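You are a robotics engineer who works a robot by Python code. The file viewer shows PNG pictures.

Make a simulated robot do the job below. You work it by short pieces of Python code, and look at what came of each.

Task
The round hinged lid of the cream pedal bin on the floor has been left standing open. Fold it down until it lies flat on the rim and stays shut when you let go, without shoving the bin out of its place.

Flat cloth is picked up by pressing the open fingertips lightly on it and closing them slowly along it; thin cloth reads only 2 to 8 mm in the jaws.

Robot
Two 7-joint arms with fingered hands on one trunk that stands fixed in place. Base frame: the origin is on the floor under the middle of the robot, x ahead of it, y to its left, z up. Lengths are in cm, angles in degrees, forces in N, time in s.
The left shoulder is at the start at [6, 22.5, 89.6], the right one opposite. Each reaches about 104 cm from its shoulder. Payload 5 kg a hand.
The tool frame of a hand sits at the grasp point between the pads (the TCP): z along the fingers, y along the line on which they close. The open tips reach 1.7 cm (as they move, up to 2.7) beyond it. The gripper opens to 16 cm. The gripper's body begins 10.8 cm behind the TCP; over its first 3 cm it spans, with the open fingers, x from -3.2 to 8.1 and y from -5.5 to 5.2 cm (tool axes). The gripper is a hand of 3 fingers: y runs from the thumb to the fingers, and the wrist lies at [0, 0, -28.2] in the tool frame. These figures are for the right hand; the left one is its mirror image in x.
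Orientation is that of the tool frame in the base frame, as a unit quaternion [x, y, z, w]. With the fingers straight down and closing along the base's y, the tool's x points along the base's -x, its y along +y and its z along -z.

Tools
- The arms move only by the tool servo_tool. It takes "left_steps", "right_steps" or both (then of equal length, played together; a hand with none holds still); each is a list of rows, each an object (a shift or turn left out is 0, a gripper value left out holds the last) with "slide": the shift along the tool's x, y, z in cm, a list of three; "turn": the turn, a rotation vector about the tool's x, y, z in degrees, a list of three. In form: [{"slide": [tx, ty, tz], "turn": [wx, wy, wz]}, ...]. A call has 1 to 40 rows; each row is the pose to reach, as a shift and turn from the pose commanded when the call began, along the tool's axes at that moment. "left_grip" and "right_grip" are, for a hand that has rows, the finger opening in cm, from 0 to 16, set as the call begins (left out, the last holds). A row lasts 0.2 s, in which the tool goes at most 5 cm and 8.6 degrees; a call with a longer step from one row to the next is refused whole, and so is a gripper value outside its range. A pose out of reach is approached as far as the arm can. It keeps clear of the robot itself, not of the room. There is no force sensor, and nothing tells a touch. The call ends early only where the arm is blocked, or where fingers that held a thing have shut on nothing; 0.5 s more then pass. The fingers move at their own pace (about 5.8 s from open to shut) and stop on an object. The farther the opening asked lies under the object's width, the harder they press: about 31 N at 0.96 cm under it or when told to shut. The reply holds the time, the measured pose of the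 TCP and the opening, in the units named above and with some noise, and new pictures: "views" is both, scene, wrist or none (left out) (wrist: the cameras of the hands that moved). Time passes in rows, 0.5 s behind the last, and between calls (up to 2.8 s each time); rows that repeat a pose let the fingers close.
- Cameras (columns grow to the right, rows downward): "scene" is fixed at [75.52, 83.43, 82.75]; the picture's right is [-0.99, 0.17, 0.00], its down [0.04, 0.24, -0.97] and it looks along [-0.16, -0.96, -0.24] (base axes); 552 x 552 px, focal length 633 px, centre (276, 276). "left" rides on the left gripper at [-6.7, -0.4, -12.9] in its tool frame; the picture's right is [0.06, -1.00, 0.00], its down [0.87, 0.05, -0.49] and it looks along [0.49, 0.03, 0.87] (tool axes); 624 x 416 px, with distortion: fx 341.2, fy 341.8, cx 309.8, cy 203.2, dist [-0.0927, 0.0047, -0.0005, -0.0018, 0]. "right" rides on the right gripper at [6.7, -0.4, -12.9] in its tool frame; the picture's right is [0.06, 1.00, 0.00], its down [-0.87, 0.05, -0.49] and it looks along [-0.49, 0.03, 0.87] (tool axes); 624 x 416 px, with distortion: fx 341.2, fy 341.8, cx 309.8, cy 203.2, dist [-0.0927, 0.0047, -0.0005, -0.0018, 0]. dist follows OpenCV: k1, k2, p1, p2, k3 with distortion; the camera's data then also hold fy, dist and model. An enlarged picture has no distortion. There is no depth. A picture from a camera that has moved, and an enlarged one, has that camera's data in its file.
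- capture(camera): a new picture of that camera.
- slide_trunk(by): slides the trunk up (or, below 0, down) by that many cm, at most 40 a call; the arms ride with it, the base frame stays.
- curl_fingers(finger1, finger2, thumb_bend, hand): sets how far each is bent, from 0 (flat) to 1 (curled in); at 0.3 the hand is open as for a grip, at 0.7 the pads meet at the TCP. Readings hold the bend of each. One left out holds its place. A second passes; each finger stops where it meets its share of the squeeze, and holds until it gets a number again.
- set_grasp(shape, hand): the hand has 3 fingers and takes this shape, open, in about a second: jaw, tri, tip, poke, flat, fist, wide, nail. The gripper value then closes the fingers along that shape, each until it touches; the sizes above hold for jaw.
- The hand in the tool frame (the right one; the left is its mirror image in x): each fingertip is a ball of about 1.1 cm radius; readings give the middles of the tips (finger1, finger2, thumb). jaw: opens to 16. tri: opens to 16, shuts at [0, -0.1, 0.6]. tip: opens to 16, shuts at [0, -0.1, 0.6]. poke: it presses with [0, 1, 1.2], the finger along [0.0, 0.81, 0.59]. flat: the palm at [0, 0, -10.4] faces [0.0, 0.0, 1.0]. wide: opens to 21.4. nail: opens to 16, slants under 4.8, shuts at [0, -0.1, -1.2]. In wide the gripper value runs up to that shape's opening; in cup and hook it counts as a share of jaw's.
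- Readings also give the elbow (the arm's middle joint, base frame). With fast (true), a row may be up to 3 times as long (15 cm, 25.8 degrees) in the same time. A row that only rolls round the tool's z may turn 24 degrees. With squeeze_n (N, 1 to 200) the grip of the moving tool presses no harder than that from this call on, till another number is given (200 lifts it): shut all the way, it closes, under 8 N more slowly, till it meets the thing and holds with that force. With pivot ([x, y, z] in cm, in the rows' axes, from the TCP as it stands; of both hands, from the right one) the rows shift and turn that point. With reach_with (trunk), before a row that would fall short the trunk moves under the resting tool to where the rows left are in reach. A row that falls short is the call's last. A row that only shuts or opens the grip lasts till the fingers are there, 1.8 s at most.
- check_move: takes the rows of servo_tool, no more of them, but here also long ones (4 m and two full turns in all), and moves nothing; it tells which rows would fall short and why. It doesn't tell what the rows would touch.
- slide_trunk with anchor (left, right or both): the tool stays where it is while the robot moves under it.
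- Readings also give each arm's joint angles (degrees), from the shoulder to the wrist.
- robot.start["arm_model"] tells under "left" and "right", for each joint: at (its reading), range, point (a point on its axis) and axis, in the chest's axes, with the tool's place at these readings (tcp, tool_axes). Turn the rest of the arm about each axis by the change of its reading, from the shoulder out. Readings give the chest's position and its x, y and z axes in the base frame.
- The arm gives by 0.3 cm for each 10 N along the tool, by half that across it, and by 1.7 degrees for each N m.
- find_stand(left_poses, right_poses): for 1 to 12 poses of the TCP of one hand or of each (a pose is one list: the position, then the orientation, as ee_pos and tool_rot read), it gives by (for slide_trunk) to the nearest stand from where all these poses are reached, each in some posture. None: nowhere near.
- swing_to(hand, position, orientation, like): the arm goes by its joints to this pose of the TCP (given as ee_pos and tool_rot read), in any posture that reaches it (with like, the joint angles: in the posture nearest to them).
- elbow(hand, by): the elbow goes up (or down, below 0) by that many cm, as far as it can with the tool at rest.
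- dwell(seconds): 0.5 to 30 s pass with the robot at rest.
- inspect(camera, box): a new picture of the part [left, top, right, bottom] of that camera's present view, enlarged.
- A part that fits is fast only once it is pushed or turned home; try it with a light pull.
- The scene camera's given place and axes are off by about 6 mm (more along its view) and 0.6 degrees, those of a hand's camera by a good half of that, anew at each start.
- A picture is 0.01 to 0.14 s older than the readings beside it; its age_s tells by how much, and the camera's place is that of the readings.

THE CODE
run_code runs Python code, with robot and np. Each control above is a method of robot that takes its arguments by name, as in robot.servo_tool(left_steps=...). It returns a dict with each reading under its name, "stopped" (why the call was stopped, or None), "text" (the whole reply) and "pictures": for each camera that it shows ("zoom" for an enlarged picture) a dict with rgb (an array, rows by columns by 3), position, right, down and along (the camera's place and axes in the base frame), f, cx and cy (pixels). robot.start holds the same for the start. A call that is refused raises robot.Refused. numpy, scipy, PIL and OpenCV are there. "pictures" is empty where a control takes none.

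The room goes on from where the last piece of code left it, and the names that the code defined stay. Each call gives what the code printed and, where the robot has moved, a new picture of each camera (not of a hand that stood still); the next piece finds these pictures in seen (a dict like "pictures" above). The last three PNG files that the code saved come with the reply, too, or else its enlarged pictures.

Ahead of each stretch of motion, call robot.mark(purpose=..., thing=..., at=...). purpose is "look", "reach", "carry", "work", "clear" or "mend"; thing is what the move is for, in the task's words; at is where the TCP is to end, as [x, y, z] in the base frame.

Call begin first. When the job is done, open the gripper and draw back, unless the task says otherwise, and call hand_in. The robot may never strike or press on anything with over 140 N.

Request:
begin()

```text
The code runs in /workdir/runs/start0.
t: 0.0
left_ee_pos: [50.16, 29.83, 79.91]
left_tool_rot: [0.0, 1.0, 0.0, 0.0]
left_opening: 16.02
left_shape: jaw
left_bend: [0.3, 0.3, 0.3]
left_fingertips: [[-1.48, 9.04, 0.59], [1.49, 9.11, 0.55], [0.0, -9.2, 0.52]]
left_joint angles: [-11.2, 14.5, -13.9, 112.8, -37.8, 63.4, 82.9]
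left_elbow: [19.5, 34.01, 125.87]
right_ee_pos: [67.57, -17.76, 88.16]
right_tool_rot: [-0.001, 1.0, -0.001, 0.0]
right_opening: 15.95
right_shape: jaw
right_bend: [0.3, 0.3, 0.3]
right_fingertips: [[1.49, 8.9, 0.66], [-1.44, 8.92, 0.74], [-0.01, -9.13, 0.46]]
right_joint angles: [-13.0, 38.3, -0.8, 67.1, -48.2, 95.4, -101.9]
right_elbow: [33.08, -26.67, 118.87]
trunk travel left (down, up): [-28.4, 30.6]
chest position: [-0.09, 0.03, 89.61]
chest axes: [[1.0, 0.0, -0.0001], [0.0, 1.0, 0.0], [0.0001, 0.0, 1.0]]
at 0 s; pictures: scene, right, left
```

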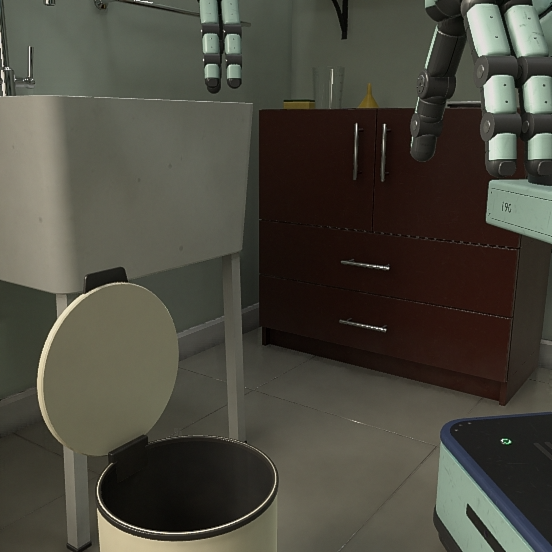

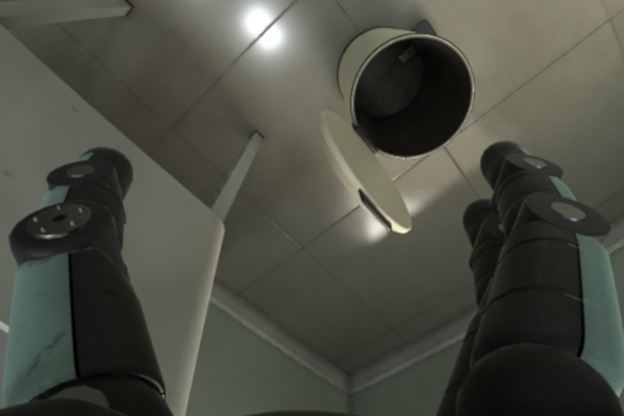

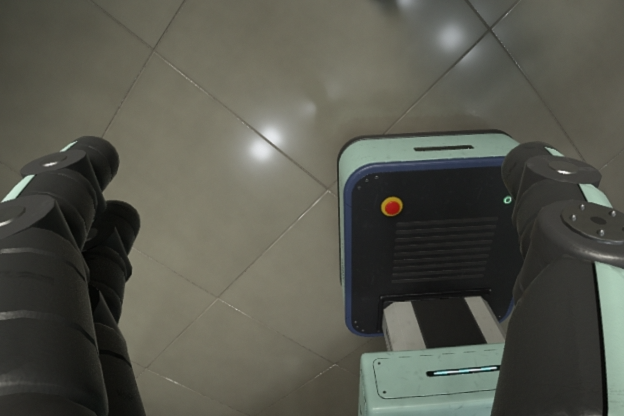

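```python
from PIL import Image
import json
print(robot.start.keys())
for k,v in robot.start['pictures'].items():
    print(k,{a:b for a,b in v.items() if a!='rgb'})
print(robot.start['arm_model'])
z1=robot.inspect(camera='scene',box=[10,252,310,552])['pictures']['zoom']
z2=robot.inspect(camera='right',box=[280,10,520,250])['pictures']['zoom']
for z in (z1,z2):
    print(z['rgb'].shape,{a:b for a,b in z.items() if a!='rgb'})
Image.fromarray(z1['rgb']).save('z1.png');Image.fromarray(z2['rgb']).save('z2.png')
```

```text
dict_keys(['stopped', 'text', 't', 'left_ee_pos', 'left_tool_rot', 'left_opening', 'left_shape', 'left_bend', 'left_fingertips', 'left_joint angles', 'left_elbow', 'right_ee_pos', 'right_tool_rot', 'right_opening', 'right_shape', 'right_bend', 'right_fingertips', 'right_joint angles', 'right_elbow', 'trunk travel left (down, up)', 'chest position', 'chest axes', 'pictures', 'arm_model'])
scene {'position': array([75.52, 83.43, 82.75]), 'right': array([-0.9855,  0.1697,  0.    ]), 'down': array([ 0.0407,  0.2364, -0.9708]), 'along': array([-0.1647, -0.9567, -0.2399]), 'f': 633.1, 'cx': 276.0, 'cy': 276.0, 'age_s': 0.046}
right {'position': array([ 60.8 , -18.12, 101.05]), 'right': array([-0.0619,  0.9981, -0.0015]), 'down': array([0.8688, 0.0545, 0.4921]), 'along': array([ 0.4912,  0.0292, -0.8706]), 'f': 341.2, 'cx': 309.8, 'cy': 203.2, 'fy': 341.8, 'dist': array([-0.0927,  0.0047, -0.0005, -0.0018,  0.    ]), 'model': 'radial', 'age_s': 0.039}
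left {'position': array([56.92, 29.32, 92.74]), 'right': array([-6.110e-02, -9.982e-01,  5.000e-04]), 'down': array([-0.8689,  0.0534,  0.4921]), 'along': array([-0.4913,  0.0296, -0.8704]), 'f': 341.2, 'cx': 309.8, 'cy': 203.2, 'fy': 341.8, 'dist': array([-0.0927,  0.0047, -0.0005, -0.0018,  0.    ]), 'model': 'radial', 'age_s': 0.033}
{'left': {'at': [-11.21, 14.47, -13.87, 112.8, -37.82, 63.43, 82.93], 'range': [[-129.0, 129.0], [-84.0, 118.0], [-147.0, 147.0], [2.0, 147.0], [-164.0, 164.0], [-164.0, 164.0], [-172.0, 172.0]], 'point': [[5.99, 16.62, -16.03], [5.99, 22.48, 0.01], [8.94, 25.93, 11.17], [19.6, 33.85, 36.26], [30.97, 33.22, 32.59], [50.14, 29.8, 18.52], [50.14, 29.8, 11.52]], 'axis': [[-0.0001, 0.3429, 0.9394], [0.1944, 0.9215, -0.3363], [-0.245, -0.2864, -0.9263], [-0.0389, 0.9575, -0.2857], [-0.7981, 0.1422, 0.5855], [-0.1066, 0.8593, 0.5002], [0.0, -0.0001, 1.0]], 'slides': [False, False, False, False, False, False, False], 'tcp': [50.14, 29.8, -9.65], 'tool_axes': [[-1.0, 0.0001, 0.0], [0.0001, 1.0, 0.0001], [0.0, 0.0001, -1.0]]}, 'right': {'at': [-13.04, 38.34, -0.77, 67.09, -48.25, 95.37, -101.95], 'range': [[-129.0, 129.0], [-84.0, 118.0], [-147.0, 147.0], [2.0, 147.0], [-164.0, 164.0], [-164.0, 164.0], [-172.0, 172.0]], 'point': [[5.99, -16.63, -16.03], [5.99, -22.49, 0.01], [13.27, -24.14, 9.47], [33.25, -26.58, 29.49], [44.9, -24.42, 31.07], [67.53, -17.59, 26.76], [67.54, -17.59, 19.76]], 'axis': [[0.0001, 0.3429, -0.9394], [-0.2257, 0.9151, 0.3341], [0.6042, -0.1375, 0.7849], [-0.2154, 0.9201, 0.3271], [0.9419, 0.2842, -0.1793], [0.1803, 0.8468, -0.5005], [0.0009, -0.0006, -1.0]], 'slides': [False, False, False, False, False, False, False], 'tcp': [67.55, -17.61, -1.41], 'tool_axes': [[-1.0, 0.0007, -0.0009], [0.0007, 1.0, -0.0006], [0.0009, -0.0006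, -1.0]]}}
(552, 552, 3) {'position': array([75.52, 83.43, 82.75]), 'right': array([-0.9855,  0.1697,  0.    ]), 'down': array([ 0.0407,  0.2364, -0.9708]), 'along': array([-0.1647, -0.9567, -0.2399]), 'f': 1164.9, 'cx': 489.4, 'cy': 44.2, 'age_s': 0.046}
(414, 624, 3) {'position': array([ 60.8 , -18.12, 101.05]), 'right': array([-0.0619,  0.9981, -0.0015]), 'down': array([0.8688, 0.0545, 0.4921]), 'along': array([ 0.4912,  0.0292, -0.8706]), 'f': 549.3, 'cx': 153.2, 'cy': 335.1, 'age_s': 0.039}
at 0 s; pictures: z1.png, z2.png
```

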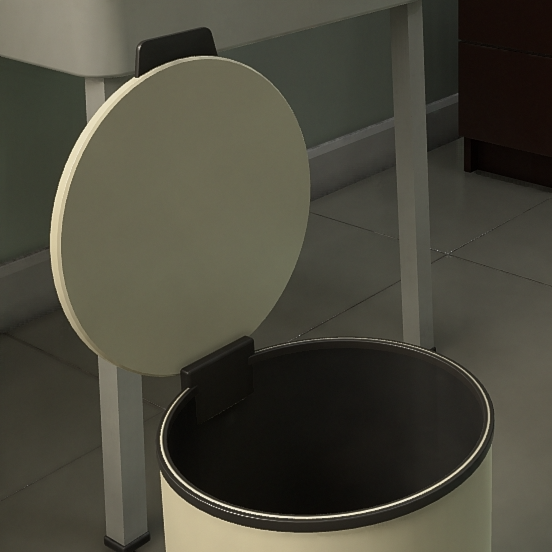

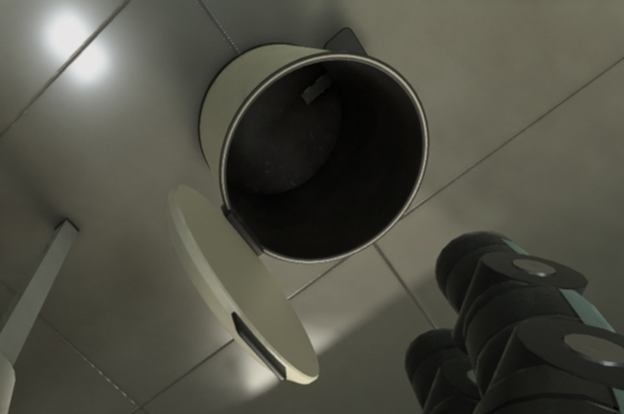

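```python
z3=robot.inspect(camera='right',box=[300,100,440,240])['pictures']['zoom']
z4=robot.inspect(camera='right',box=[320,15,500,175])['pictures']['zoom']
z5=robot.inspect(camera='scene',box=[20,255,230,475])['pictures']['zoom']
for n,z in (('z3',z3),('z4',z4),('z5',z5)):
    print(z['rgb'].shape,{a:b for a,b in z.items() if a!='rgb'})
    im=Image.fromarray(np.clip((z['rgb']/255.)**0.7*255,0,255).astype(np.uint8))
    im.resize((im.width*2,im.height*2),Image.LANCZOS).save(n+'.png')
```

```text
(414, 624, 3) {'position': array([ 60.8 , -18.12, 101.05]), 'right': array([-0.0619,  0.9981, -0.0015]), 'down': array([0.8688, 0.0545, 0.4921]), 'along': array([ 0.4912,  0.0292, -0.8706]), 'f': 988.4, 'cx': 132.7, 'cy': 305.6, 'age_s': 0.039}
(414, 624, 3) {'position': array([ 60.8 , -18.12, 101.05]), 'right': array([-0.0619,  0.9981, -0.0015]), 'down': array([0.8688, 0.0545, 0.4921]), 'along': array([ 0.4912,  0.0292, -0.8706]), 'f': 818.9, 'cx': 55.1, 'cy': 481.5, 'age_s': 0.039}
(552, 552, 3) {'position': array([75.52, 83.43, 82.75]), 'right': array([-0.9855,  0.1697,  0.    ]), 'down': array([ 0.0407,  0.2364, -0.9708]), 'along': array([-0.1647, -0.9567, -0.2399]), 'f': 1588.5, 'cx': 654.9, 'cy': 52.7, 'age_s': 0.046}
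at 0 s; pictures: z3.png, z4.png, z5.png
```

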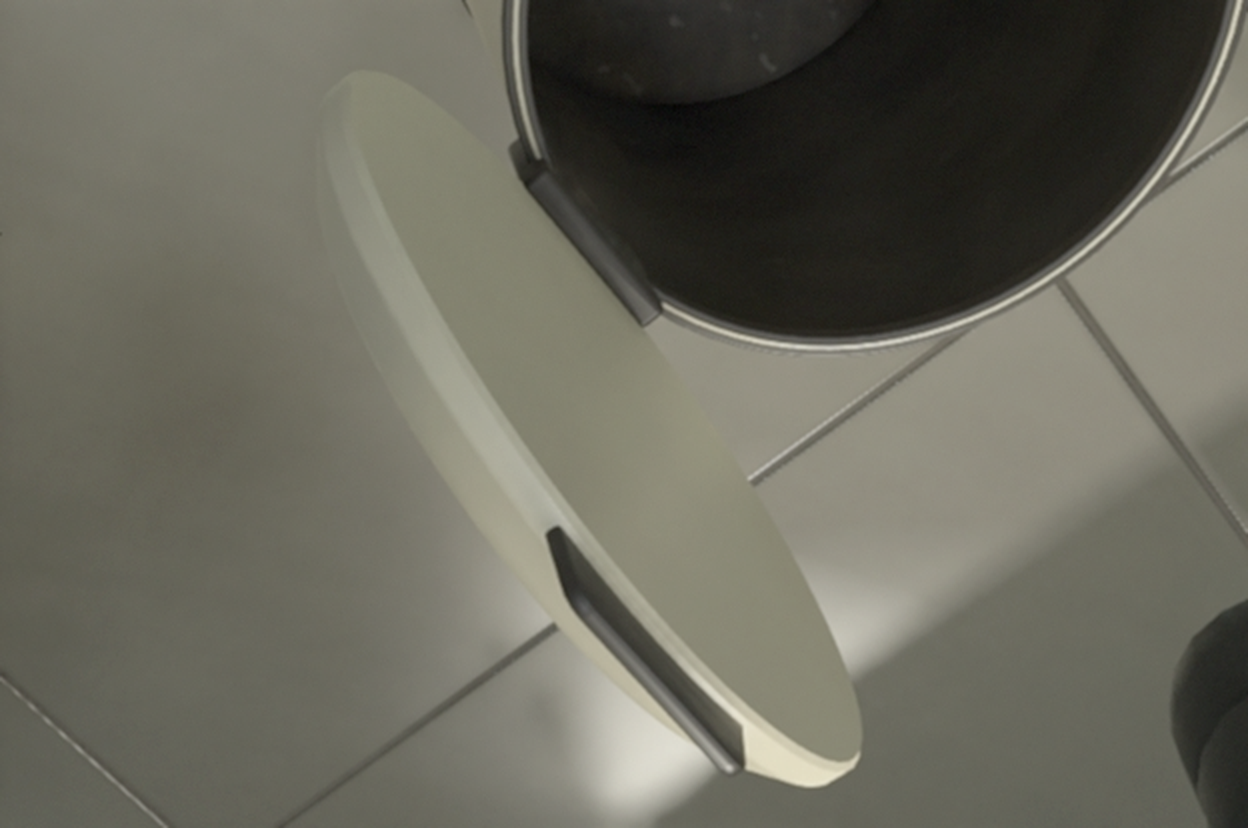

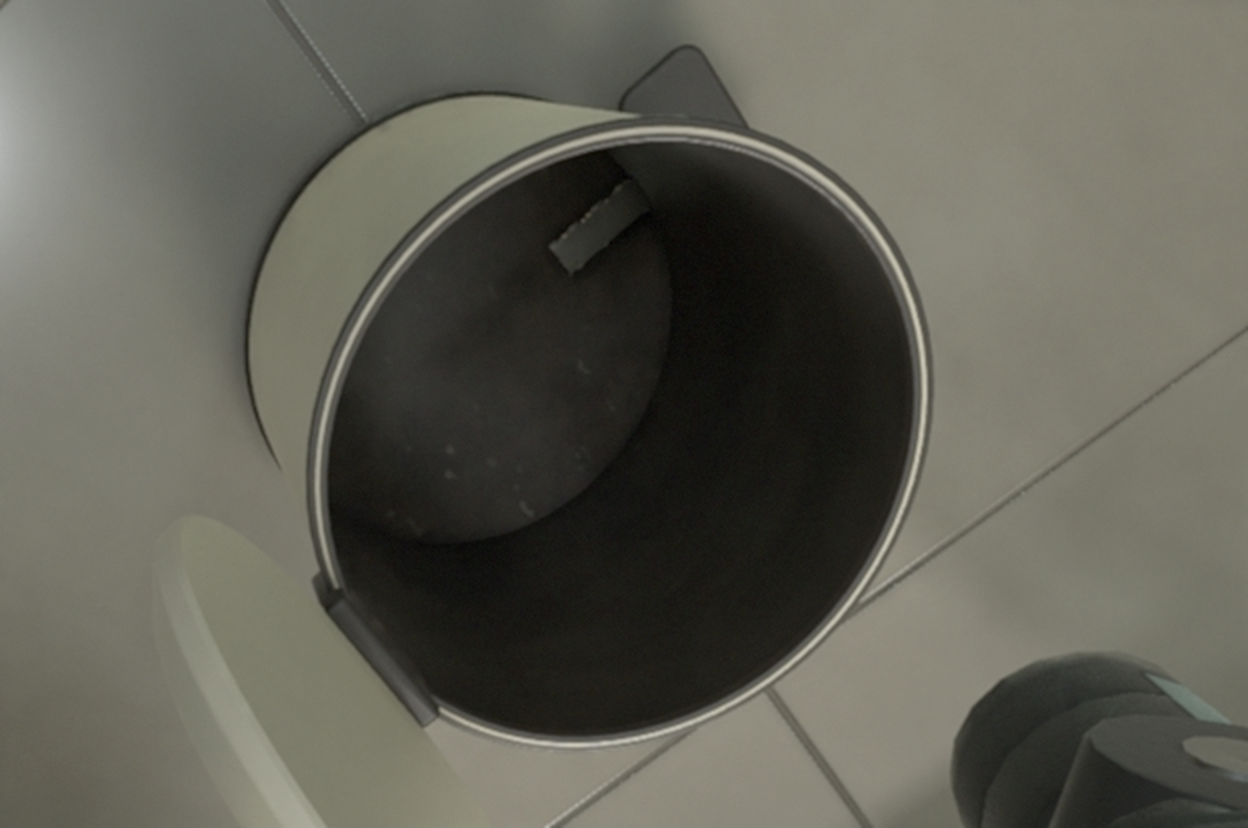

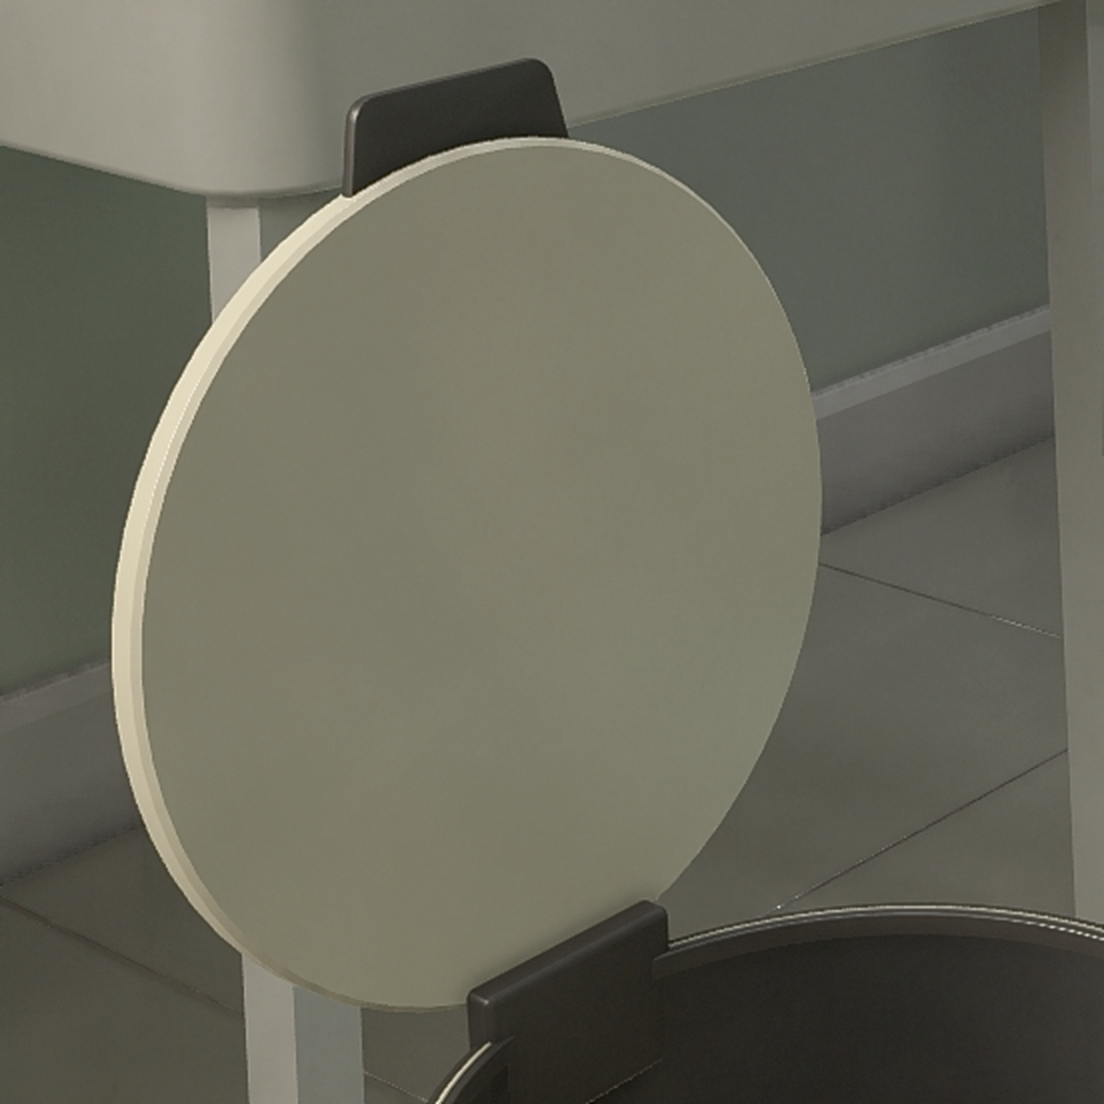

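```python
from scipy.optimize import least_squares
from scipy.spatial.transform import Rotation as Rot
def ray(c,u,v,s=1):
    u=(u+0.5)/s-0.5; v=(v+0.5)/s-0.5
    d=c['along']+c['right']*(u-c['cx'])/c['f']+c['down']*(v-c['cy'])/c['f']
    return np.array(c['position'],float),d/np.linalg.norm(d)
def tri(*rs):
    A=sum(np.eye(3)-np.outer(d,d) for o,d in rs); b=sum((np.eye(3)-np.outer(d,d))@o for o,d in rs)
    p=np.linalg.solve(A,b); return p,[round(np.linalg.norm(np.cross(p-o,d)),2) for o,d in rs]
def proj(c,P):
    q=np.atleast_2d(P)-c['position']; z=q@c['along']
    x=q@c['right']/z; y=q@c['down']/z
    if 'dist' in c:
        k1,k2,p1,p2,k3=c['dist']; r2=x*x+y*y; k=1+k1*r2+k2*r2*r2
        x,y=x*k+2*p1*x*y+p2*(r2+2*x*x), y*k+p1*(r2+2*y*y)+2*p2*x*y
    return np.c_[x*c['f']+c['cx'],y*c.get('fy',c['f'])+c['cy']]
def circ(C,n,r,N=1500):
    n=n/np.linalg.norm(n); a=np.cross(n,[0.3,0.5,0.8]); a/=np.linalg.norm(a); b=np.cross(n,a)
    t=np.linspace(0,2*np.pi,N); return C+r*(np.outer(np.cos(t),a)+np.outer(np.sin(t),b))
def cres(C,n,r,obs):
    out=[]
    for c,s,pts in obs:
        uv=proj(c,circ(C,n,r))
        for p in pts:
            p=np.array(p)/s
            d=np.linalg.norm(uv-p,axis=1); i=min(d.argmin(),len(uv)-2)
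            t=uv[i+1]-uv[i]; t/=np.linalg.norm(t); e=p-uv[i]
            out.append((t[0]*e[1]-t[1]*e[0])/c['f']*90)
    return np.array(out)
rim=[(z4,2,[(672,131),(922,390),(570,742),(318,480),(400,263),(500,178),(800,163),(880,240),(890,530),(800,650),(700,718),(445,715)]),
     (z1,1,[(163,445),(300,517),(490,420),(340,339),(430,491),(200,497),(260,351),(440,356)])]
s=least_squares(lambda x:cres(x[:3],np.array([0,0,1.]),x[3],rim),[75,5,30,12],diff_step=1e-4); print('rim',s.x,np.abs(s.fun).max()); rimx=s.x
lid=[(z5,2,[(540,146),(700,200),(790,330),(821,500),(790,680),(720,830),(660,900),(400,1006),(300,978),(200,880),(143,630),(170,460),(250,295),(350,205),(450,158)]),
     (z3,2,[(365,71),(349,100),(380,200),(450,340),(540,480),(640,620),(740,715),(830,762),(861,730),(830,620),(750,480),(650,335),(520,185),(440,110)])]
nn=lambda az,el:np.array([np.cos(az)*np.cos(el),np.sin(az)*np.cos(el),np.sin(el)])
s=least_squares(lambda x:cres(x[:3],nn(x[4],x[5]),x[3],lid),[85,-7,44,12,2.2,0.2],diff_step=1e-4); print('lid',s.x,np.degrees(s.x[4:]),np.abs(s.fun).max()); lidx=s.x
print('tab near',tri(ray(z5,358,100,2),ray(z3,733,770,2)))
print('tab far',tri(ray(z5,542,60,2),ray(z3,574,600,2)))
print('tab base near',tri(ray(z5,350,195,2),ray(z3,744,728,2)))
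print('tab base far',tri(ray(z5,568,137,2),ray(z3,558,527,2)))
print('hinge near',tri(ray(z5,478,993,2),ray(z3,653,319,2)))
print('hinge far',tri(ray(z5,655,903,2),ray(z3,535,176,2)))
def onz(r,z): return r[0]+r[1]*(z-r[0][2])/r[1][2]
print([onz(ray(z4,*p,2),0).round(1) for p in [(480,92),(247,350),(330,158),(275,460)]])
print('pedal',onz(ray(z4,690,45,2),2))
```

```text
rim [74.4220895   3.00828171 33.78692732 12.02520913] 0.5995934899858449
lid [ 8.37111156e+01 -6.30610592e+00  4.71797559e+01  1.25094443e+01
  2.35329927e+00  7.12203337e-02] [134.83411598   4.08062454] 0.5282964349738556
tab near (array([86.87194716, -5.33755011, 61.68319286]), [np.float64(0.18), np.float64(0.18)])
tab far (array([82.29372732, -9.81128372, 61.69785197]), [np.float64(0.03), np.float64(0.03)])
tab base near (array([87.18358545, -4.49341291, 59.21343502]), [np.float64(0.15), np.float64(0.15)])
tab base far (array([81.67504103, -9.9568257 , 59.29833286]), [np.float64(0.05), np.float64(0.05)])
hinge near (array([85.18632082, -3.07085997, 35.47262363]), [np.float64(0.03), np.float64(0.03)])
hinge far (array([80.30899126, -7.8610339 , 35.41718975]), [np.float64(0.01), np.float64(0.01)])
[array([62.1,  2. ,  0. ]), array([76.2, -9.3,  0. ]), array([65.9, -5.8,  0. ]), array([82.3, -7. ,  0. ])]
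pedal [59.25187291 12.24587081  2.        ]
at 0 s; pictures: none, as the robot has not moved
```

```python
from scipy.spatial.transform import Slerp
ez=np.array([0,0,1.])
az=np.radians(134.6); U=np.array([np.cos(az),np.sin(az),0]); Hh=np.array([U[1],-U[0],0])
HP=np.array([83.4,-6.15,34.5])
def rad(b): b=np.radians(b); return np.sin(b)*U+np.cos(b)*ez      # b: lid angle from vertical toward shut
def nin(b): b=np.radians(b); return np.cos(b)*U-np.sin(b)*ez      # inner-face normal
def hrot(al,phi=0):
    y=nin(al); z=-rad(al)*np.cos(np.radians(phi))+Hh*np.sin(np.radians(phi))
    return Rot.from_matrix(np.c_[np.cross(y,z),y,z])
def rows(cur,poses):
    p0,R0=cur
    return [{'slide':R0.inv().apply(p-p0).tolist(),'turn':np.degrees((R0.inv()*R).as_rotvec()).tolist()} for p,R in poses]
curL=(np.array([50.14,29.82,79.93]),Rot.from_quat([0,1,0,0]))
for a0 in (24,28,32):
    ps=[(HP+33*rad(-4),hrot(a0)),(HP+25.5*rad(-4),hrot(a0))]
    for b in (10,25,40,55,70,82,92):
        ps.append((HP+26*rad(b),hrot(np.interp(b,[-4,25,70,92],[a0,a0+3,60,66]))))
    print(a0,robot.check_move(left_steps=rows(curL,ps))['text'])
S=robot.start['pictures']
import cv2
def rayd(c,u,v):
    K=np.array([[c['f'],0,c['cx']],[0,c['fy'],c['cy']],[0,0,1]])
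    x,y=cv2.undistortPoints(np.array([[[u,v]]],float),K,c['dist'])[0,0]
    d=c['along']+x*c['right']+y*c['down']; return np.array(c['position'],float),d/np.linalg.norm(d)
print('sink leg foot',onz(ray(S['scene'],79,546),0),onz(rayd(S['right'],257,137),0))
print('base led',tri(ray(S['scene'],506,441),rayd(S['left'],507,200)))
```

```text
24 every row is in reach
left fingertips at the last pose, as now bent (base frame): [[64.0, 15.6, 25.0], [61.9, 13.5, 25.0], [68.1, 9.3, 41.8]]
28 every row is in reach
left fingertips at the last pose, as now bent (base frame): [[64.0, 15.6, 25.0], [61.9, 13.5, 25.0], [68.1, 9.3, 41.8]]
32 every row is in reach
left fingertips at the last pose, as now bent (base frame): [[64.0, 15.6, 25.0], [61.9, 13.5, 25.0], [68.1, 9.3, 41.8]]
sink leg foot [ 95.68016591 -31.55937393   0.        ] [ 95.49675576 -32.39898715   0.        ]
base led (array([ 15.75467373, -14.95202176,  24.53084218]), [np.float64(0.62), np.float64(0.62)])
at 0 s; pictures: scene
```

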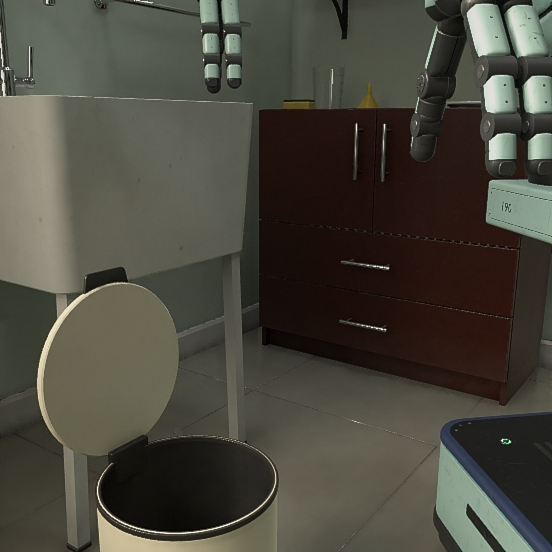

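```python
A0=27
def ease(n): t=np.arange(1,n+1)/n; return t*t*(3-2*t)
pre=(HP+32.5*rad(-4),hrot(A0))
c1=pre[0]+12*rad(25)
sl=Slerp([0,1],Rot.concatenate([curL[1],pre[1]]))
ps=[((1-t)**2*curL[0]+2*t*(1-t)*c1+t*t*pre[0],sl(t)) for t in ease(21)]
print(max(np.linalg.norm(a[0]-b[0]) for a,b in zip(ps,ps[1:])))
ck=robot.check_move(left_steps=rows(curL,ps))['text']; print(ck)
if ck.startswith('every row'):
    robot.mark(purpose='reach',thing='lid of the pedal bin',at=pre[0].round(1).tolist())
    r=robot.servo_tool(left_steps=rows(curL,ps),left_grip=5.0)
    curL=pre; print(r['text'],pre[0],pre[1].as_quat())
```

```text
4.522439570444942
every row is in reach
left fingertips at the last pose, as now bent (base frame): [[80.6, -1.1, 62.2], [78.4, -3.3, 62.2], [90.9, -13.8, 70.6]]
t: 4.7
left_ee_pos: [84.99, -7.78, 67.01]
left_tool_rot: [-0.369, 0.899, -0.218, 0.088]
left_opening: 4.94
left_shape: jaw
left_bend: [0.58, 0.58, 0.57]
left_fingertips: [[-1.47, 3.47, 0.61], [1.44, 3.48, 0.62], [-0.09, -3.64, 0.54]]
left_joint angles: [-19.7, 74.2, -9.6, 42.6, -9.4, 53.3, 132.9]
left_elbow: [43.35, 12.93, 100.64]
right_ee_pos: [67.58, -17.76, 88.14]
right_tool_rot: [-0.001, 1.0, -0.001, 0.0]
right_opening: 15.95
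right_shape: jaw
right_bend: [0.3, 0.3, 0.3]
right_fingertips: [[1.49, 8.9, 0.66], [-1.44, 8.92, 0.74], [-0.01, -9.13, 0.46]]
right_joint angles: [-13.0, 38.4, -0.8, 67.1, -48.2, 95.4, -101.9]
right_elbow: [33.29, -26.66, 119.08]
left joints allow a turn about the tool's z of: [320.0, -50.0]
trunk travel left (down, up): [-28.4, 30.6]
chest position: [-0.09, 0.02, 89.61]
chest axes: [[1.0, 0.0, -0.0001], [0.0, 1.0, 0.0001], [0.0001, -0.0001, 1.0]] [84.99184093 -7.76422385 66.92083163] [-0.36897176  0.8996461  -0.21598592  0.08858228]
at 5 s; pictures: scene, left
```

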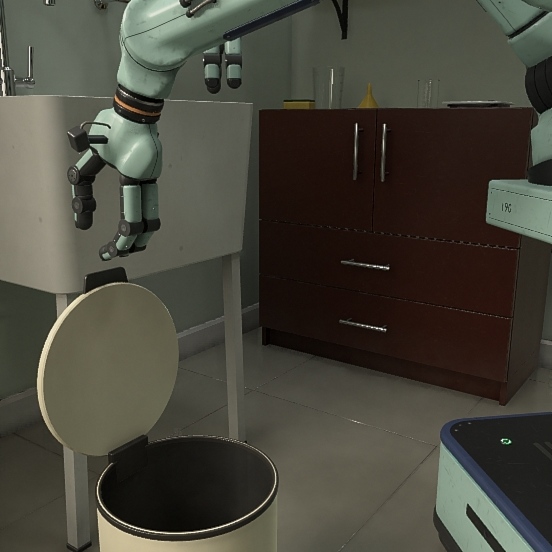

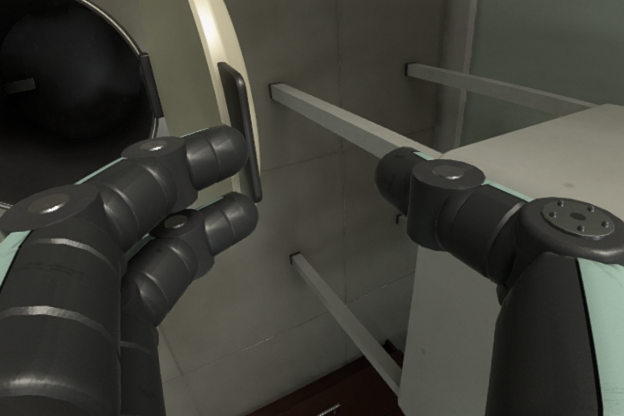

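```python
def tips(r):
    R=Rot.from_quat(r['left_tool_rot']); return np.array(r['left_ee_pos'])+R.apply(np.array(r['left_fingertips']))
def show(z,name,sets=(),s=2):
    im=np.clip((z['rgb']/255.)**0.7*255,0,255).astype(np.uint8)
    im=cv2.resize(im,None,fx=s,fy=s,interpolation=cv2.INTER_CUBIC)
    for P,col,rr in sets:
        for u,v in proj(z,P):
            if abs(u)<3000 and abs(v)<3000: cv2.circle(im,(int(u*s),int(v*s)),rr,col,-1)
    Image.fromarray(im).save(name)
tabP=np.array([[86.87,-5.34,61.68],[82.29,-9.81,61.70],[87.18,-4.49,59.21],[81.68,-9.96,59.30],[85.19,-3.07,35.47],[80.31,-7.86,35.42]])
sets=[(tabP,(255,0,0),4),(tips(r),(0,255,0),4),(circ(rimx[:3],ez,rimx[3],120),(0,255,255),1),(circ(lidx[:3],nn(*lidx[4:]),lidx[3],120),(255,0,255),2)]
a1=robot.inspect(camera='scene',box=[20,130,200,310])['pictures']['zoom']
a2=robot.inspect(camera='left',box=[0,0,380,253])['pictures']['zoom']
show(a1,'a1.png',sets);show(a2,'a2.png',sets);show(z1,'a3.png',sets)
print(tips(r))
```

```text
[[ 84.0616116   -4.75272981  64.87748267]
 [ 81.9863877   -6.79275752  64.87176113]
 [ 87.50265396 -10.19574633  68.19323276]]
at 5 s; pictures: a1.png, a2.png, a3.png
```

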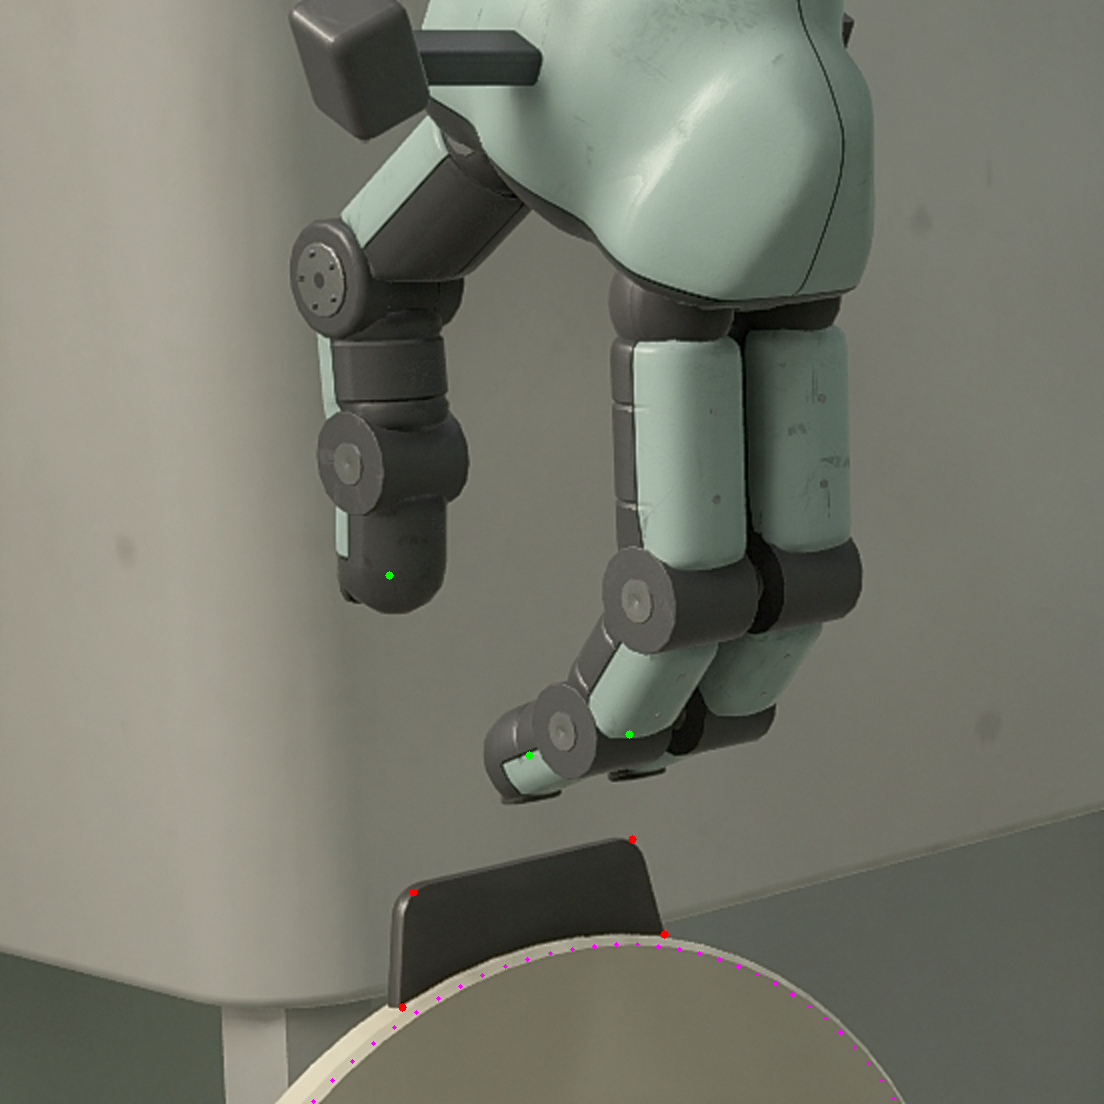

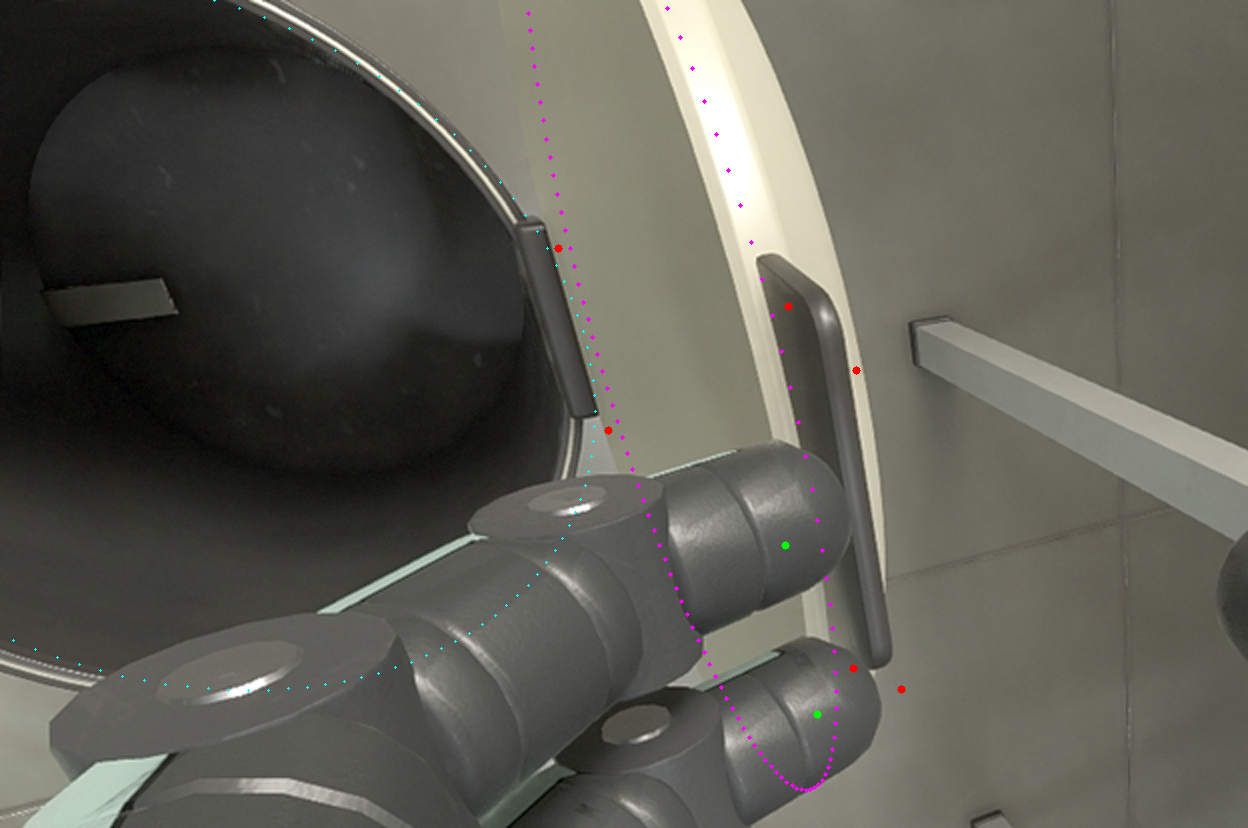

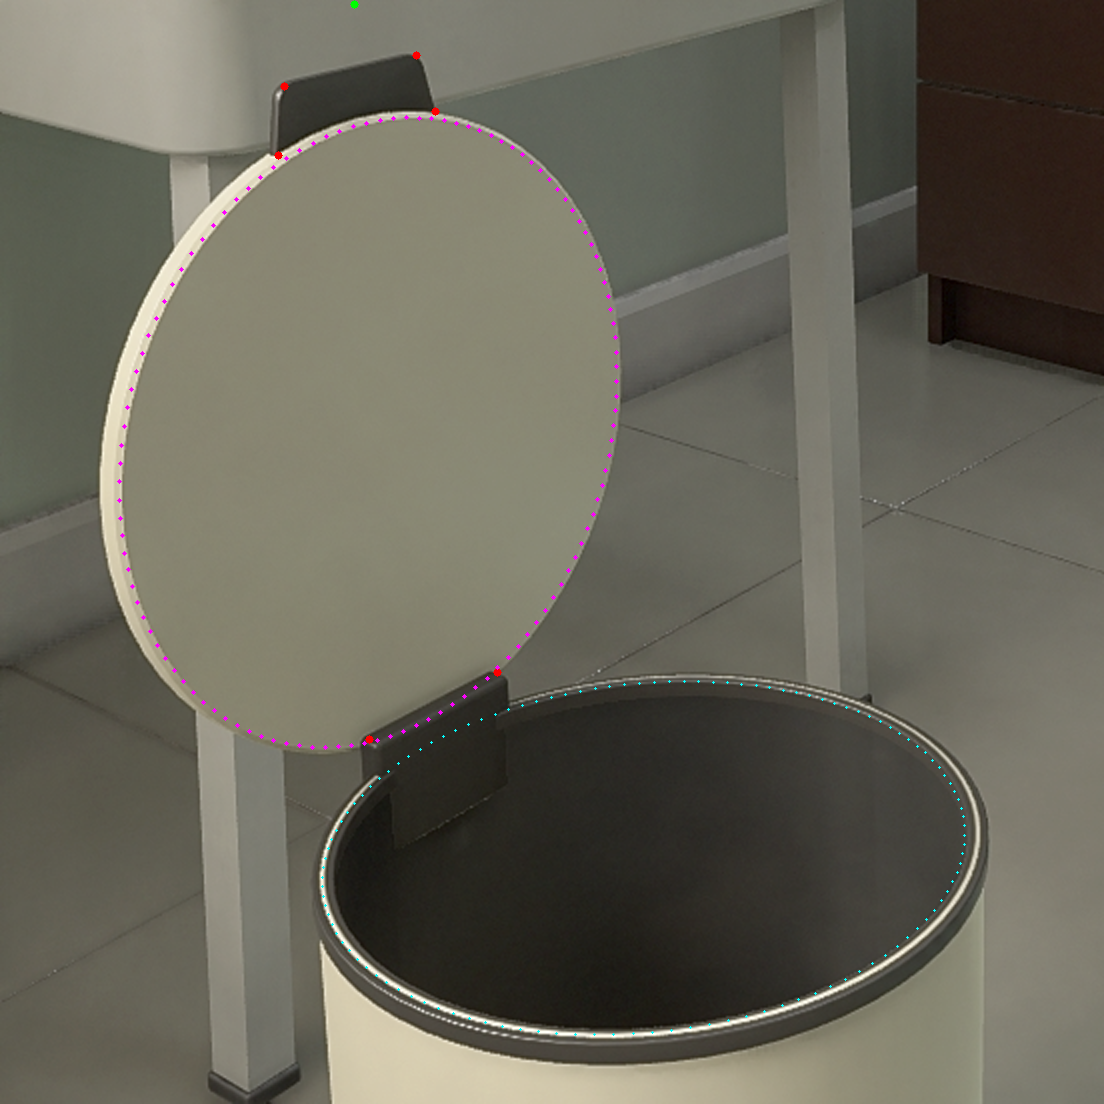

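```python
def adj(c,d):
    R=Rot.from_rotvec(np.radians(d[3:])); o={k:v for k,v in c.items()}
    o['position']=c['position']+d[:3]
    for k in ('right','down','along'): o[k]=R.apply(c[k])
    return o
def cres2(C,n,rr,c,s,pts):
    uv=proj(c,circ(C,n,rr,721)); out=[]
    for p in pts:
        p=np.array(p)/s; m=(uv[1:]+uv[:-1])/2; i=np.linalg.norm(m-p,axis=1).argmin()
        t=uv[i+1]-uv[i]; t/=np.linalg.norm(t); e=p-uv[i]; out.append(t[0]*e[1]-t[1]*e[0])
    return np.array(out)
T=tips(r)
rimL=[(262,2),(370,68),(450,135),(520,215),(574,430),(566,475),(5,660),(80,682)]
lidL=[(641,2),(690,130),(730,260),(760,380),(500,5),(516,110),(533,210)]
def F(x):
    ds,dr,dl=x[:6],x[6:12],x[12:18]; C=x[18:21]; rr=x[21]; L=x[22:25]; lr=x[25]; n=nn(x[26],x[27]); P=x[28:].reshape(-1,3)
    Z1,Z5,A1=adj(z1,ds),adj(z5,ds),adj(a1,ds); Z3,Z4=adj(z3,dr),adj(z4,dr); A2=adj(a2,dl)
    o=[ds[:3]/0.6,ds[3:]/0.5,dr[:3]/0.3,dr[3:]/0.35,dl[:3]/0.3,dl[3:]/0.35]
    o+=[cres2(C,ez,rr,Z4,2,rim[0][2])/1.2,cres2(C,ez,rr,Z1,1,rim[1][2])/1.2,cres2(C,ez,rr,A2,2,rimL)/1.2]
    o+=[cres2(L,n,lr,Z5,2,lid[0][2])/2,cres2(L,n,lr,Z3,2,lid[1][2])/2,cres2(L,n,lr,A2,2,lidL)/2]
    o+=[(proj(Z5,P)-np.array([(358,100),(542,60),(347,195),(566,137),(478,993),(655,903)])/2).ravel()/2.5]
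    o+=[(proj(Z3,P)-np.array([(733,770),(574,600),(742,730),(554,530),(653,319),(535,176)])/2).ravel()/2.5]
    o+=[(proj(A2,P[[0,1,2,4,5]])-np.array([(822,300),(880,662),(767,257),(530,226),(585,414)])/2).ravel()/3]
    o+=[(proj(A2,T[:2])-np.array([(773,522),(813,704)])/2).ravel()/3,(proj(A1,T[2:])-np.array([(394,565)])/2).ravel()/3]
    return np.concatenate(o)
x0=np.r_[np.zeros(18),rimx,lidx,tabP.ravel()]
s=least_squares(F,x0,loss='soft_l1'); x=s.x
np.set_printoptions(precision=2,suppress=True)
print(x[:18].reshape(3,6),'\nrim',x[18:22],'lid',x[22:26],np.degrees(x[26:28]),'\n',x[28:].reshape(-1,3),np.abs(s.fun).max(),s.fun.std())
```

```text
[[ 0.01 -0.62 -0.43 -0.1   0.08  0.14]
 [-0.31  0.08  0.84  0.47 -0.04  0.12]
 [-0.26 -0.52 -0.4   0.25 -0.16 -0.13]] 
rim [74.27  3.77 34.45 12.1 ] lid [83.66 -5.62 47.42 12.43] [135.28   4.42] 
 [[87.09 -4.55 61.73]
 [82.45 -9.17 61.73]
 [87.36 -3.94 59.34]
 [81.88 -9.39 59.33]
 [85.13 -2.25 35.97]
 [80.31 -7.07 35.84]] 2.7993183269073656 0.7667990502925525
at 5 s; pictures: none, as the robot has not moved
```

```python
dS,dR,dL=x[:6].copy(),x[6:12].copy(),x[12:18].copy(); RC=x[18:21].copy(); RR=x[21]
az=np.radians(135); U=np.array([np.cos(az),np.sin(az),0]); Hh=np.array([U[1],-U[0],0])
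HP=np.array([83.18,-5.14,34.85]); B0=-4.4
def pose(b,al,rho,m):
    R=hrot(al); return (HP+rho*rad(b)-m*nin(b)-R.apply([0,-0.07,0.58]),R)
g=pose(B0,A0,24.2,0.15)
c1=g[0]+5.5*rad(B0)
ps=[((1-t)**2*curL[0]+2*t*(1-t)*c1+t*t*g[0],g[1]) for t in ease(7)]
robot.mark(purpose='reach',thing='lid of the pedal bin',at=g[0].round(1).tolist())
r=robot.servo_tool(left_steps=rows(curL,ps),left_grip=3.6,squeeze_n=10)
curL=g; print(r['text'],g[0])
def lidpts(b):
    L=circ(HP+12.6*rad(b)+0.29*nin(b),nin(b),12.43,100)
    return np.r_[L,[HP+27*rad(b)-0.27*nin(b)+k*Hh for k in np.linspace(-3.2,3.2,9)]]
a1=adj(robot.inspect(camera='scene',box=[20,180,200,360])['pictures']['zoom'],dS)
show(a1,'a1.png',[(lidpts(B0),(255,0,255),2),(tips(r),(0,255,0),4)])
```

```text
t: 6.5
left_ee_pos: [84.22, -6.34, 59.47]
left_tool_rot: [-0.373, 0.897, -0.217, 0.089]
left_opening: 3.68
left_shape: jaw
left_bend: [0.61, 0.61, 0.61]
left_fingertips: [[-1.5, 2.85, 0.59], [1.44, 2.87, 0.57], [-0.03, -2.98, 0.49]]
left_joint angles: [-16.1, 76.9, -6.3, 47.9, -9.6, 43.2, 135.1]
left_elbow: [44.49, 14.6, 98.15]
right_ee_pos: [67.59, -17.76, 88.14]
right_tool_rot: [-0.001, 1.0, -0.001, 0.0]
right_opening: 15.95
right_shape: jaw
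right_bend: [0.3, 0.3, 0.3]
right_fingertips: [[1.49, 8.9, 0.66], [-1.44, 8.92, 0.74], [-0.01, -9.13, 0.46]]
right_joint angles: [-13.0, 38.4, -0.8, 67.1, -48.2, 95.3, -101.9]
right_elbow: [33.13, -26.59, 119.09]
left joints allow a turn about the tool's z of: [330.0, -60.0]
trunk travel left (down, up): [-28.4, 30.6]
chest position: [-0.08, 0.02, 89.63]
chest axes: [[1.0, 0.0, -0.0002], [0.0, 1.0, 0.0001], [0.0002, -0.0001, 1.0]] [84.37 -6.33 59.45]
at 7 s; pictures: scene, left, a1.png
```

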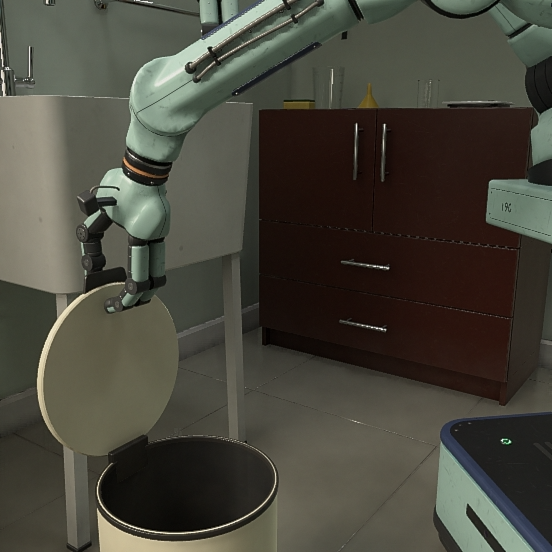

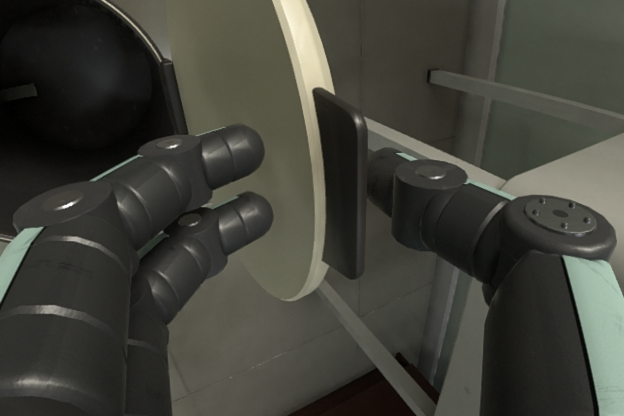

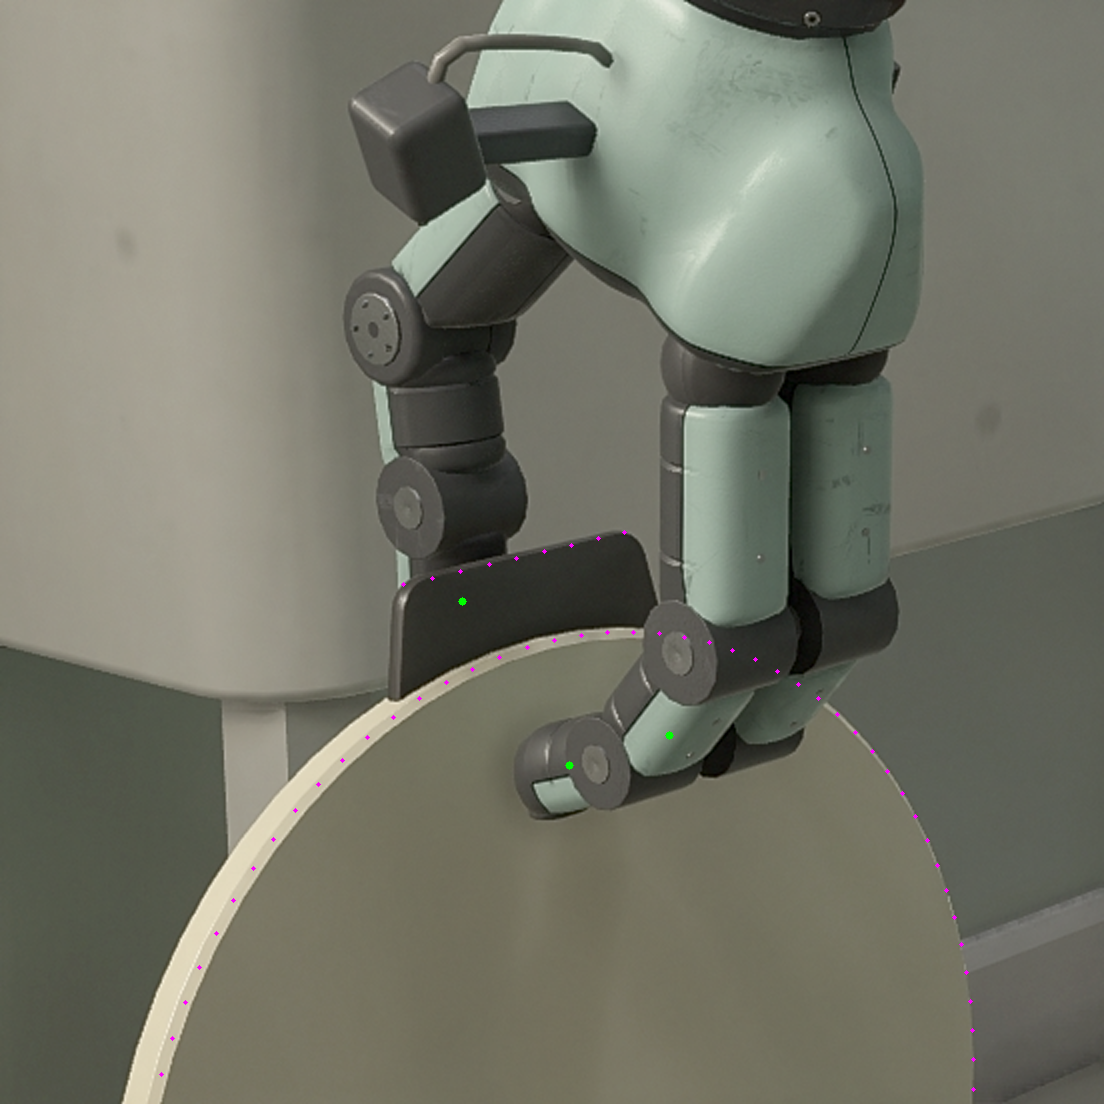

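```python
B1=68
ps=[pose(B0+(B1-B0)*t,A0+(57-A0)*t,24.2+0.4*t,0.15) for t in ease(24)]
ck=robot.check_move(left_steps=rows(curL,ps))['text']; print(ck)
if ck.startswith('every row'):
    robot.mark(purpose='work',thing='lid of the pedal bin',at=ps[-1][0].round(1).tolist())
    r=robot.servo_tool(left_steps=rows(curL,ps),left_grip=2.2)
    curL=ps[-1]; print(r['text'],curL[0],r['stopped'])
    sets=[(lidpts(B1),(255,0,255),2),(tips(r),(0,255,0),4),(circ(RC,ez,RR,120),(0,255,255),2)]
    a1=adj(robot.inspect(camera='scene',box=[80,290,340,550])['pictures']['zoom'],dS)
    show(a1,'a1.png',sets)
    show(adj(robot.capture(camera='left')['pictures']['left'],dL),'a2.png',sets)
```

```text
every row is in reach
left fingertips at the last pose, as now bent (base frame): [[67.0, 13.1, 41.7], [64.9, 11.0, 41.7], [68.2, 9.8, 46.7]]
t: 11.8
left_ee_pos: [66.76, 11.38, 44.5]
left_tool_rot: [-0.336, 0.813, -0.44, 0.183]
left_opening: 2.13
left_shape: jaw
left_bend: [0.64, 0.64, 0.65]
left_fingertips: [[-1.54, 2.21, 0.58], [1.42, 2.2, 0.73], [0.02, -2.32, 0.43]]
left_joint angles: [47.3, 80.4, 34.1, 102.7, -30.5, -18.6, 122.9]
left_elbow: [34.83, 49.9, 83.26]
right_ee_pos: [67.58, -17.74, 88.14]
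right_tool_rot: [-0.001, 1.0, -0.001, 0.0]
right_opening: 15.95
right_shape: jaw
right_bend: [0.3, 0.3, 0.3]
right_fingertips: [[1.49, 8.9, 0.66], [-1.44, 8.92, 0.74], [-0.01, -9.13, 0.46]]
right_joint angles: [-12.9, 38.3, -0.5, 67.0, -48.4, 95.5, -101.9]
right_elbow: [33.34, -26.69, 118.92]
left joints allow a turn about the tool's z of: [360.0, -170.0]
trunk travel left (down, up): [-28.4, 30.6]
chest position: [-0.09, 0.04, 89.58]
chest axes: [[1.0, 0.0001, -0.0002], [-0.0001, 1.0, -0.0002], [0.0002, 0.0002, 1.0]] [66.72 11.32 44.46] None
at 12 s; pictures: scene, left, a1.png, a2.png
```

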